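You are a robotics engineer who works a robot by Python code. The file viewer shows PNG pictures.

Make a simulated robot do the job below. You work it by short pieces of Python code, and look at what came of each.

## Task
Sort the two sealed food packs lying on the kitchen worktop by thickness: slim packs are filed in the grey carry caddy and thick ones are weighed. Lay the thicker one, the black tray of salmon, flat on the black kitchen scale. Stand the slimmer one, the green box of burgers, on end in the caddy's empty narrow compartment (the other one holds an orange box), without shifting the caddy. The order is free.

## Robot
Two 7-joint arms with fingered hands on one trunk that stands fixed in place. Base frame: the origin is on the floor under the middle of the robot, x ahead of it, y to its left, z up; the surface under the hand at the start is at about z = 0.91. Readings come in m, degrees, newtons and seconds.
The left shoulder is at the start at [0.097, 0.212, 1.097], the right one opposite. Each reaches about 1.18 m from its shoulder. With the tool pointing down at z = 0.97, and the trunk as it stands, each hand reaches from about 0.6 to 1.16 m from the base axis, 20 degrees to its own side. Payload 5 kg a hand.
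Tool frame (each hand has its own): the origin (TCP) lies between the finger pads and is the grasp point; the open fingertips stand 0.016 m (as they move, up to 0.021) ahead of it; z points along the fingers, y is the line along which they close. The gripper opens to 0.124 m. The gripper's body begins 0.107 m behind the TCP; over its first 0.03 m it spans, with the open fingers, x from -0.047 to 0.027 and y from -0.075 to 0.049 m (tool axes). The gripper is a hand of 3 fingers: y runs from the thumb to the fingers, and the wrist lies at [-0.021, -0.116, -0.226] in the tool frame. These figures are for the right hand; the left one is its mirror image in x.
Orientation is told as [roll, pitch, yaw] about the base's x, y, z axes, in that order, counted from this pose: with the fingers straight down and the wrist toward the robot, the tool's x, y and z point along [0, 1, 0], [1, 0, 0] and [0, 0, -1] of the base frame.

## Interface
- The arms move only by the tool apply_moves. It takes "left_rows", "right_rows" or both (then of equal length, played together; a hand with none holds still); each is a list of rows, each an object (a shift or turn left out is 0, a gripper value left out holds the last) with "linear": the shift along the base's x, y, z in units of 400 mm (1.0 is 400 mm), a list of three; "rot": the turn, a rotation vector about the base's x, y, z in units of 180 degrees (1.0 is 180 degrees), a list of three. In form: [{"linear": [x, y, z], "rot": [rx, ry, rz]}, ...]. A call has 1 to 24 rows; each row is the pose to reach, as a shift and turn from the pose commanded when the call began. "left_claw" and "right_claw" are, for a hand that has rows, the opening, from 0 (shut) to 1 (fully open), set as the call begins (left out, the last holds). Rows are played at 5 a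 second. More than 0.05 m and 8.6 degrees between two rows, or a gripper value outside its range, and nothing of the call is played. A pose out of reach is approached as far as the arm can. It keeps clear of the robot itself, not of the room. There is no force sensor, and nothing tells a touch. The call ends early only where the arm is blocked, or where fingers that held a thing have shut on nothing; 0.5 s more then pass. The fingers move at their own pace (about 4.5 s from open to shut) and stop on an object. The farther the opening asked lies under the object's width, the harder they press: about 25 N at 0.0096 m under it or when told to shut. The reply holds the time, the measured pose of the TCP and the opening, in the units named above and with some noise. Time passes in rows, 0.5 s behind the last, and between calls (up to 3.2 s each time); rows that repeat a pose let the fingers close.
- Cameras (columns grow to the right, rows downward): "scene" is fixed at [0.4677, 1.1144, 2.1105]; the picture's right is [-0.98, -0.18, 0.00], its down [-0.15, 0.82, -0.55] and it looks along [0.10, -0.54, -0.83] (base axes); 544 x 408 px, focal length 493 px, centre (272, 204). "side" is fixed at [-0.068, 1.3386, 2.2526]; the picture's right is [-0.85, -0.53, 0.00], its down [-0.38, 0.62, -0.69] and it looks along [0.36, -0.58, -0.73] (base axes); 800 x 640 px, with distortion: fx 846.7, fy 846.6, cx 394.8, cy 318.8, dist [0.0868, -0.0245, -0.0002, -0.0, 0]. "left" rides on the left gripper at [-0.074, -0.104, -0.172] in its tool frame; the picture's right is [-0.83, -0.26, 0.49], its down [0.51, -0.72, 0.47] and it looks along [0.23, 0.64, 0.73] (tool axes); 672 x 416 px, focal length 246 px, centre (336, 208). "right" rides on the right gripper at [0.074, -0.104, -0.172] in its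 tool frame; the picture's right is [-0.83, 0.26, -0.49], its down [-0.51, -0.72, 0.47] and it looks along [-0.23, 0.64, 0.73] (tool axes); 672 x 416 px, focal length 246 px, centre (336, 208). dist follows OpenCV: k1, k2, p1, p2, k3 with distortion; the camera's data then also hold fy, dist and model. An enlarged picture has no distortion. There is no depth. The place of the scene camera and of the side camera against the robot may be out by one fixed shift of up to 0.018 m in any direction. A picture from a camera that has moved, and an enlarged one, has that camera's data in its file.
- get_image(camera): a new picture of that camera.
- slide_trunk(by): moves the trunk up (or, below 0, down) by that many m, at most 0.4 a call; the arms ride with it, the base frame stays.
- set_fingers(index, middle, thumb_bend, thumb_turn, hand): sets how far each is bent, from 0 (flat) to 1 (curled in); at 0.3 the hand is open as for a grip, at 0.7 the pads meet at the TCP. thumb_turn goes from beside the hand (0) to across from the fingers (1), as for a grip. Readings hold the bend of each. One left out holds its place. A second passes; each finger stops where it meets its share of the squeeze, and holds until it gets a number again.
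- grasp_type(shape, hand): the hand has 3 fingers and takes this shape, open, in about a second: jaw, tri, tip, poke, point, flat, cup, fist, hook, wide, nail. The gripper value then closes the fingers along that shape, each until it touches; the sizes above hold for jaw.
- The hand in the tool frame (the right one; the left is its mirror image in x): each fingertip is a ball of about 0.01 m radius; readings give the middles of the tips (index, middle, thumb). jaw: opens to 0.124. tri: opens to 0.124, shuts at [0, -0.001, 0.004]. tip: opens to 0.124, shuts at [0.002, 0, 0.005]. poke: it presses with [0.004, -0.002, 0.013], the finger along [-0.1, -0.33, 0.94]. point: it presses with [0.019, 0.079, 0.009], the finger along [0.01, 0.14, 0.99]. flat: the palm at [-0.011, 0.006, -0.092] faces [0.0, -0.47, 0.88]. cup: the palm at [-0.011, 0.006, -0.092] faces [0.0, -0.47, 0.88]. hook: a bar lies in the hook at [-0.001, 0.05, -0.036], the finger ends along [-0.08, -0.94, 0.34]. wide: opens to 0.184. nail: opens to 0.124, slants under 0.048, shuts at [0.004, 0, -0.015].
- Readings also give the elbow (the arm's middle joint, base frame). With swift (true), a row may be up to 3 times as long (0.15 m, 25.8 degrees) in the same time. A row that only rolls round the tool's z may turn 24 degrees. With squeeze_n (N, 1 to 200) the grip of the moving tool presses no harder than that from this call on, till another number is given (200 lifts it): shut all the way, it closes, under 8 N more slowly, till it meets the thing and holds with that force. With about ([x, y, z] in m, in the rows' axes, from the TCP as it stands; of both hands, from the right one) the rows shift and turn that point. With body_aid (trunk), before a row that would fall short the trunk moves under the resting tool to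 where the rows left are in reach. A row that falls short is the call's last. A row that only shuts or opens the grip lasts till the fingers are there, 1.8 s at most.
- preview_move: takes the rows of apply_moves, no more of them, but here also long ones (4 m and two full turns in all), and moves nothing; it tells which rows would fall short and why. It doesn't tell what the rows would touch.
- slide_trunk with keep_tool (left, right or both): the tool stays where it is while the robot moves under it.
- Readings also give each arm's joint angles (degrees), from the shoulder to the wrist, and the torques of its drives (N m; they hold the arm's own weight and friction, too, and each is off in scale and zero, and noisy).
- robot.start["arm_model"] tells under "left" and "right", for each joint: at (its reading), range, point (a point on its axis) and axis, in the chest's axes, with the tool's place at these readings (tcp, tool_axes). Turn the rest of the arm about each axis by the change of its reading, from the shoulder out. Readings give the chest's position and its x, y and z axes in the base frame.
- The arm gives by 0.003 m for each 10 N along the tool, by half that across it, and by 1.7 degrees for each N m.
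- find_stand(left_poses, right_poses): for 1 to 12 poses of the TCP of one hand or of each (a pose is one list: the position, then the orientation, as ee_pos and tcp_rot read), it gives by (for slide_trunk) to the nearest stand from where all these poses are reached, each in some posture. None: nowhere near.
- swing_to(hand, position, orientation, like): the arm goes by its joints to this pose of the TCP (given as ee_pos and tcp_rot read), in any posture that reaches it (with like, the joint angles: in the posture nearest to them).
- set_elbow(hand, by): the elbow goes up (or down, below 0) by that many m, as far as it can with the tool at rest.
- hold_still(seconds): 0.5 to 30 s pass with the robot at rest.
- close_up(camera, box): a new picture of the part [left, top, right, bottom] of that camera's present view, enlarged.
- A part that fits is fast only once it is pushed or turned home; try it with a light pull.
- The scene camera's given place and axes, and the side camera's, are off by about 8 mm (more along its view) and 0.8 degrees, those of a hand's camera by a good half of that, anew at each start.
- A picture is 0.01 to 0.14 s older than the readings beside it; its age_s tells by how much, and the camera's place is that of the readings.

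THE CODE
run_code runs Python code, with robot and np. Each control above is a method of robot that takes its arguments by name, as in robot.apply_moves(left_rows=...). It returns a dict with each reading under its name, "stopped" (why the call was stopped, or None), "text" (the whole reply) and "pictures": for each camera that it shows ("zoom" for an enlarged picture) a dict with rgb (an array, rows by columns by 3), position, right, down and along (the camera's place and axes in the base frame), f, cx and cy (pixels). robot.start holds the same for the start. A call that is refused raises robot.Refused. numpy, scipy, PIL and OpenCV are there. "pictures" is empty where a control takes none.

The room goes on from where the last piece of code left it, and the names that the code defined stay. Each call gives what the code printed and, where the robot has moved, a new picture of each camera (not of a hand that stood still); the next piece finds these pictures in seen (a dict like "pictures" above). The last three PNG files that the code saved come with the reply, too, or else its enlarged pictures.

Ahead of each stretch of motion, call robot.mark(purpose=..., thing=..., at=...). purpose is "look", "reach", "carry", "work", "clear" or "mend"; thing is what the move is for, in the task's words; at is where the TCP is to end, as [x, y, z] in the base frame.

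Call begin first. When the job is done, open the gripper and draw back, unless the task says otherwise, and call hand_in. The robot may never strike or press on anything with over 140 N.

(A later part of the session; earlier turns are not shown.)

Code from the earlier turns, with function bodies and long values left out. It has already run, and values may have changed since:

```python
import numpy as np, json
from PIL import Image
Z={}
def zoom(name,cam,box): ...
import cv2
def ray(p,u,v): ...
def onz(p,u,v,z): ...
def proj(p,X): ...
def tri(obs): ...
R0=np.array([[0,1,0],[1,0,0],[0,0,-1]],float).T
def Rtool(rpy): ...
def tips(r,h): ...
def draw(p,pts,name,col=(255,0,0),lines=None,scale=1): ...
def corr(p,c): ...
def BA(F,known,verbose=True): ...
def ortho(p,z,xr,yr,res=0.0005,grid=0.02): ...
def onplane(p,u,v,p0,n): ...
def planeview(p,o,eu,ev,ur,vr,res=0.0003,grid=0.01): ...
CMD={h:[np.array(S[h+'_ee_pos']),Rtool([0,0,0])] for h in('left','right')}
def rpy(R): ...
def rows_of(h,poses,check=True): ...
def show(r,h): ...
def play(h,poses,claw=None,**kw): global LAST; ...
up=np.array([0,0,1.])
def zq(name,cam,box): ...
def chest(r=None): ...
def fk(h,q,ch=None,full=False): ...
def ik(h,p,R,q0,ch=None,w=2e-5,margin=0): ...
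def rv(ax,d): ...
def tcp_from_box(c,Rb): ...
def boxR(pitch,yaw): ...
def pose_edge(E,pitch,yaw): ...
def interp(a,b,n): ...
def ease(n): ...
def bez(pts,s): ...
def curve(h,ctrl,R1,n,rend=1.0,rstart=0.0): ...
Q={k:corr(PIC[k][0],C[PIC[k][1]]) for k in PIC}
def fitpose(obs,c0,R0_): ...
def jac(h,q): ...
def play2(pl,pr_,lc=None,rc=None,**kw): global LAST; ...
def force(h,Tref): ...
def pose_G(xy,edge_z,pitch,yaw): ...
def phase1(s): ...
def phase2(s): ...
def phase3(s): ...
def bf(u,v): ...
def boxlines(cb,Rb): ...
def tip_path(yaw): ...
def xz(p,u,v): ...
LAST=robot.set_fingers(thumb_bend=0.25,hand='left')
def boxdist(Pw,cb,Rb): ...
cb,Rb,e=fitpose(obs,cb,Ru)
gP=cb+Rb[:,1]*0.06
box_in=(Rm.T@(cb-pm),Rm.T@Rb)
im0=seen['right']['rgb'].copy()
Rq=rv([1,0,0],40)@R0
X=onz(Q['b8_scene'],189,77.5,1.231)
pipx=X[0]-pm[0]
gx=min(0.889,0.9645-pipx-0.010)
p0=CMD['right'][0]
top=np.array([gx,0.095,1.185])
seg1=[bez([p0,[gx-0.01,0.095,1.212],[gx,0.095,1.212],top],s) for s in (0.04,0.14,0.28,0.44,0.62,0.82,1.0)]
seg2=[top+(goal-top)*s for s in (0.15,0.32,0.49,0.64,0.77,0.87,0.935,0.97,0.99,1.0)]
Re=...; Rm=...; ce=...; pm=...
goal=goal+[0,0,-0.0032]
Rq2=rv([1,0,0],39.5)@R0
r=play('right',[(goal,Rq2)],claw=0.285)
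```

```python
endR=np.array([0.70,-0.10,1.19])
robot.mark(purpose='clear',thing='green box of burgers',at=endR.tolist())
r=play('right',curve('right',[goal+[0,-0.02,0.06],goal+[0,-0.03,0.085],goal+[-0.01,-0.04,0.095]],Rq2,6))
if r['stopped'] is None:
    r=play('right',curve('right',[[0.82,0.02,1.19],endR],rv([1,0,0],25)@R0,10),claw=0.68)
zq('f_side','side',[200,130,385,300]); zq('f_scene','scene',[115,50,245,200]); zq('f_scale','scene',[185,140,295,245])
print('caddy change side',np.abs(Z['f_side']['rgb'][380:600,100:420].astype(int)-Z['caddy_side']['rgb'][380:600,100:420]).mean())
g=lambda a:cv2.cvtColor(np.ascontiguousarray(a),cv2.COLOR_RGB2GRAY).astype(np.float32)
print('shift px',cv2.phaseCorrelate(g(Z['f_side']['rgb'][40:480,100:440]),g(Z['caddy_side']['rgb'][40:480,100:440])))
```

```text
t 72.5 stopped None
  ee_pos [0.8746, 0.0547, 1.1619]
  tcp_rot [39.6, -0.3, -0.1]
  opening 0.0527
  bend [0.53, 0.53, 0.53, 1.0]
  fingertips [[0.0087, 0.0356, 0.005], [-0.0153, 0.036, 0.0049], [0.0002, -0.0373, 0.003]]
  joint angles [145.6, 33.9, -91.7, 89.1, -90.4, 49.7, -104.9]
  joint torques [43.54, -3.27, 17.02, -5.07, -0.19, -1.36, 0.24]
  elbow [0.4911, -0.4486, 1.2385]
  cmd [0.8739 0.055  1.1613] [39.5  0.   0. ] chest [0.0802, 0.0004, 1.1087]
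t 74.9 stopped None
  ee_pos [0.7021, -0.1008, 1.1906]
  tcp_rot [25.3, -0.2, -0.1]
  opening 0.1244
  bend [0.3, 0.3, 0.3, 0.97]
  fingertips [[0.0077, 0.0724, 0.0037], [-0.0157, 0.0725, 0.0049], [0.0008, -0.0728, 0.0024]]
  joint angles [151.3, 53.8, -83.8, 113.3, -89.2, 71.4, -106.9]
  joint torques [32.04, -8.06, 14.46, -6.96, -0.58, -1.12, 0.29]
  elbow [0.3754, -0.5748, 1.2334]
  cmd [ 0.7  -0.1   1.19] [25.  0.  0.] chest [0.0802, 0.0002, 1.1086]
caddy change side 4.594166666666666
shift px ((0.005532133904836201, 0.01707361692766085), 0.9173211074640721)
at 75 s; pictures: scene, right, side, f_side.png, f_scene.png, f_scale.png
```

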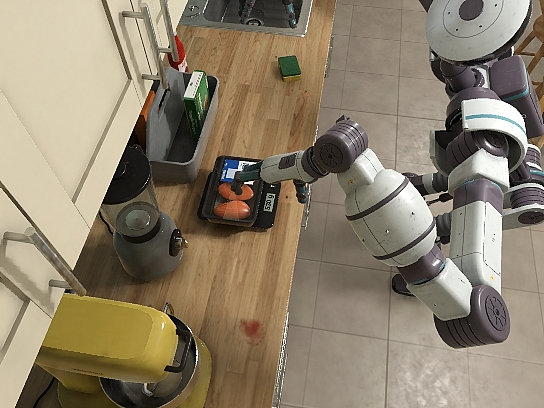

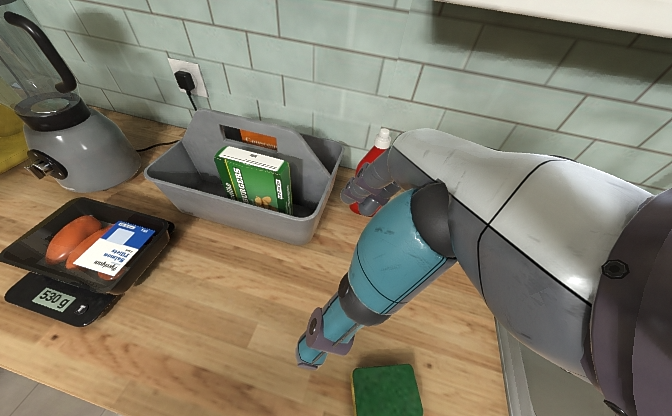

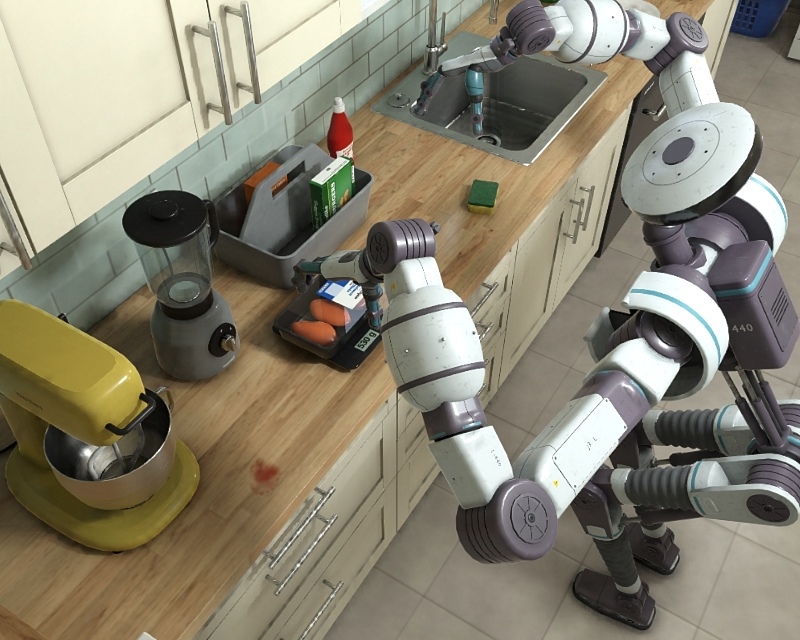

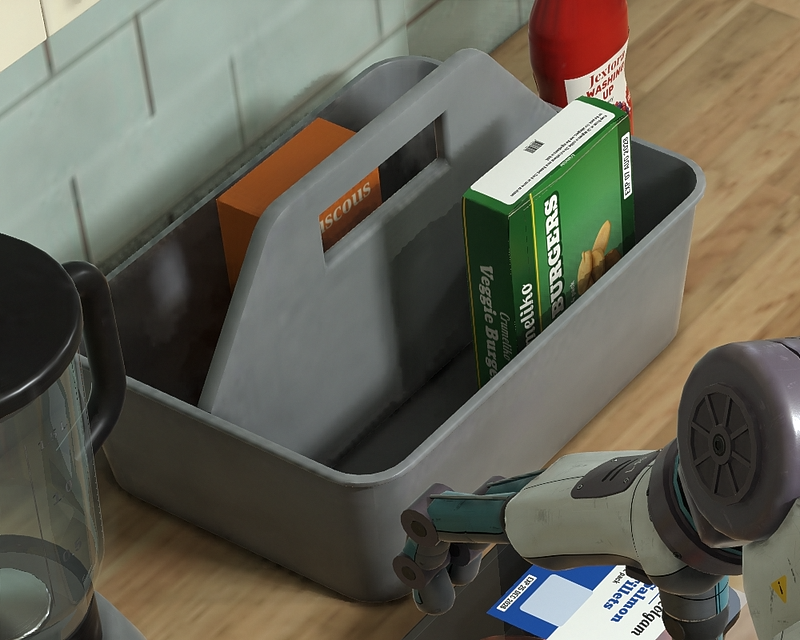

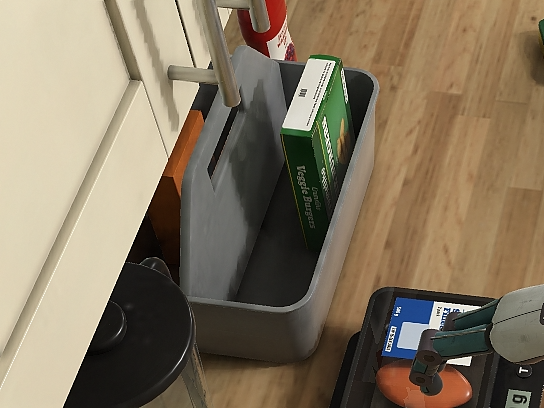

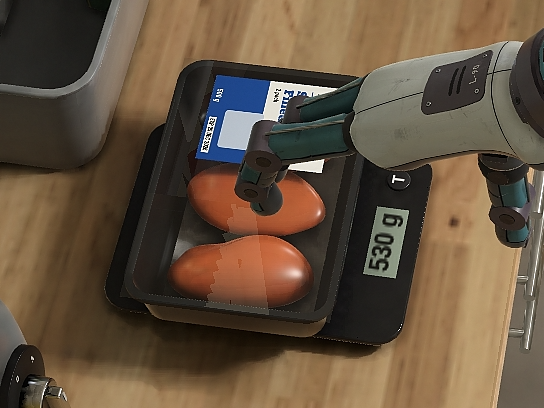

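Request:
hand_in()

```text
Handed in.
```

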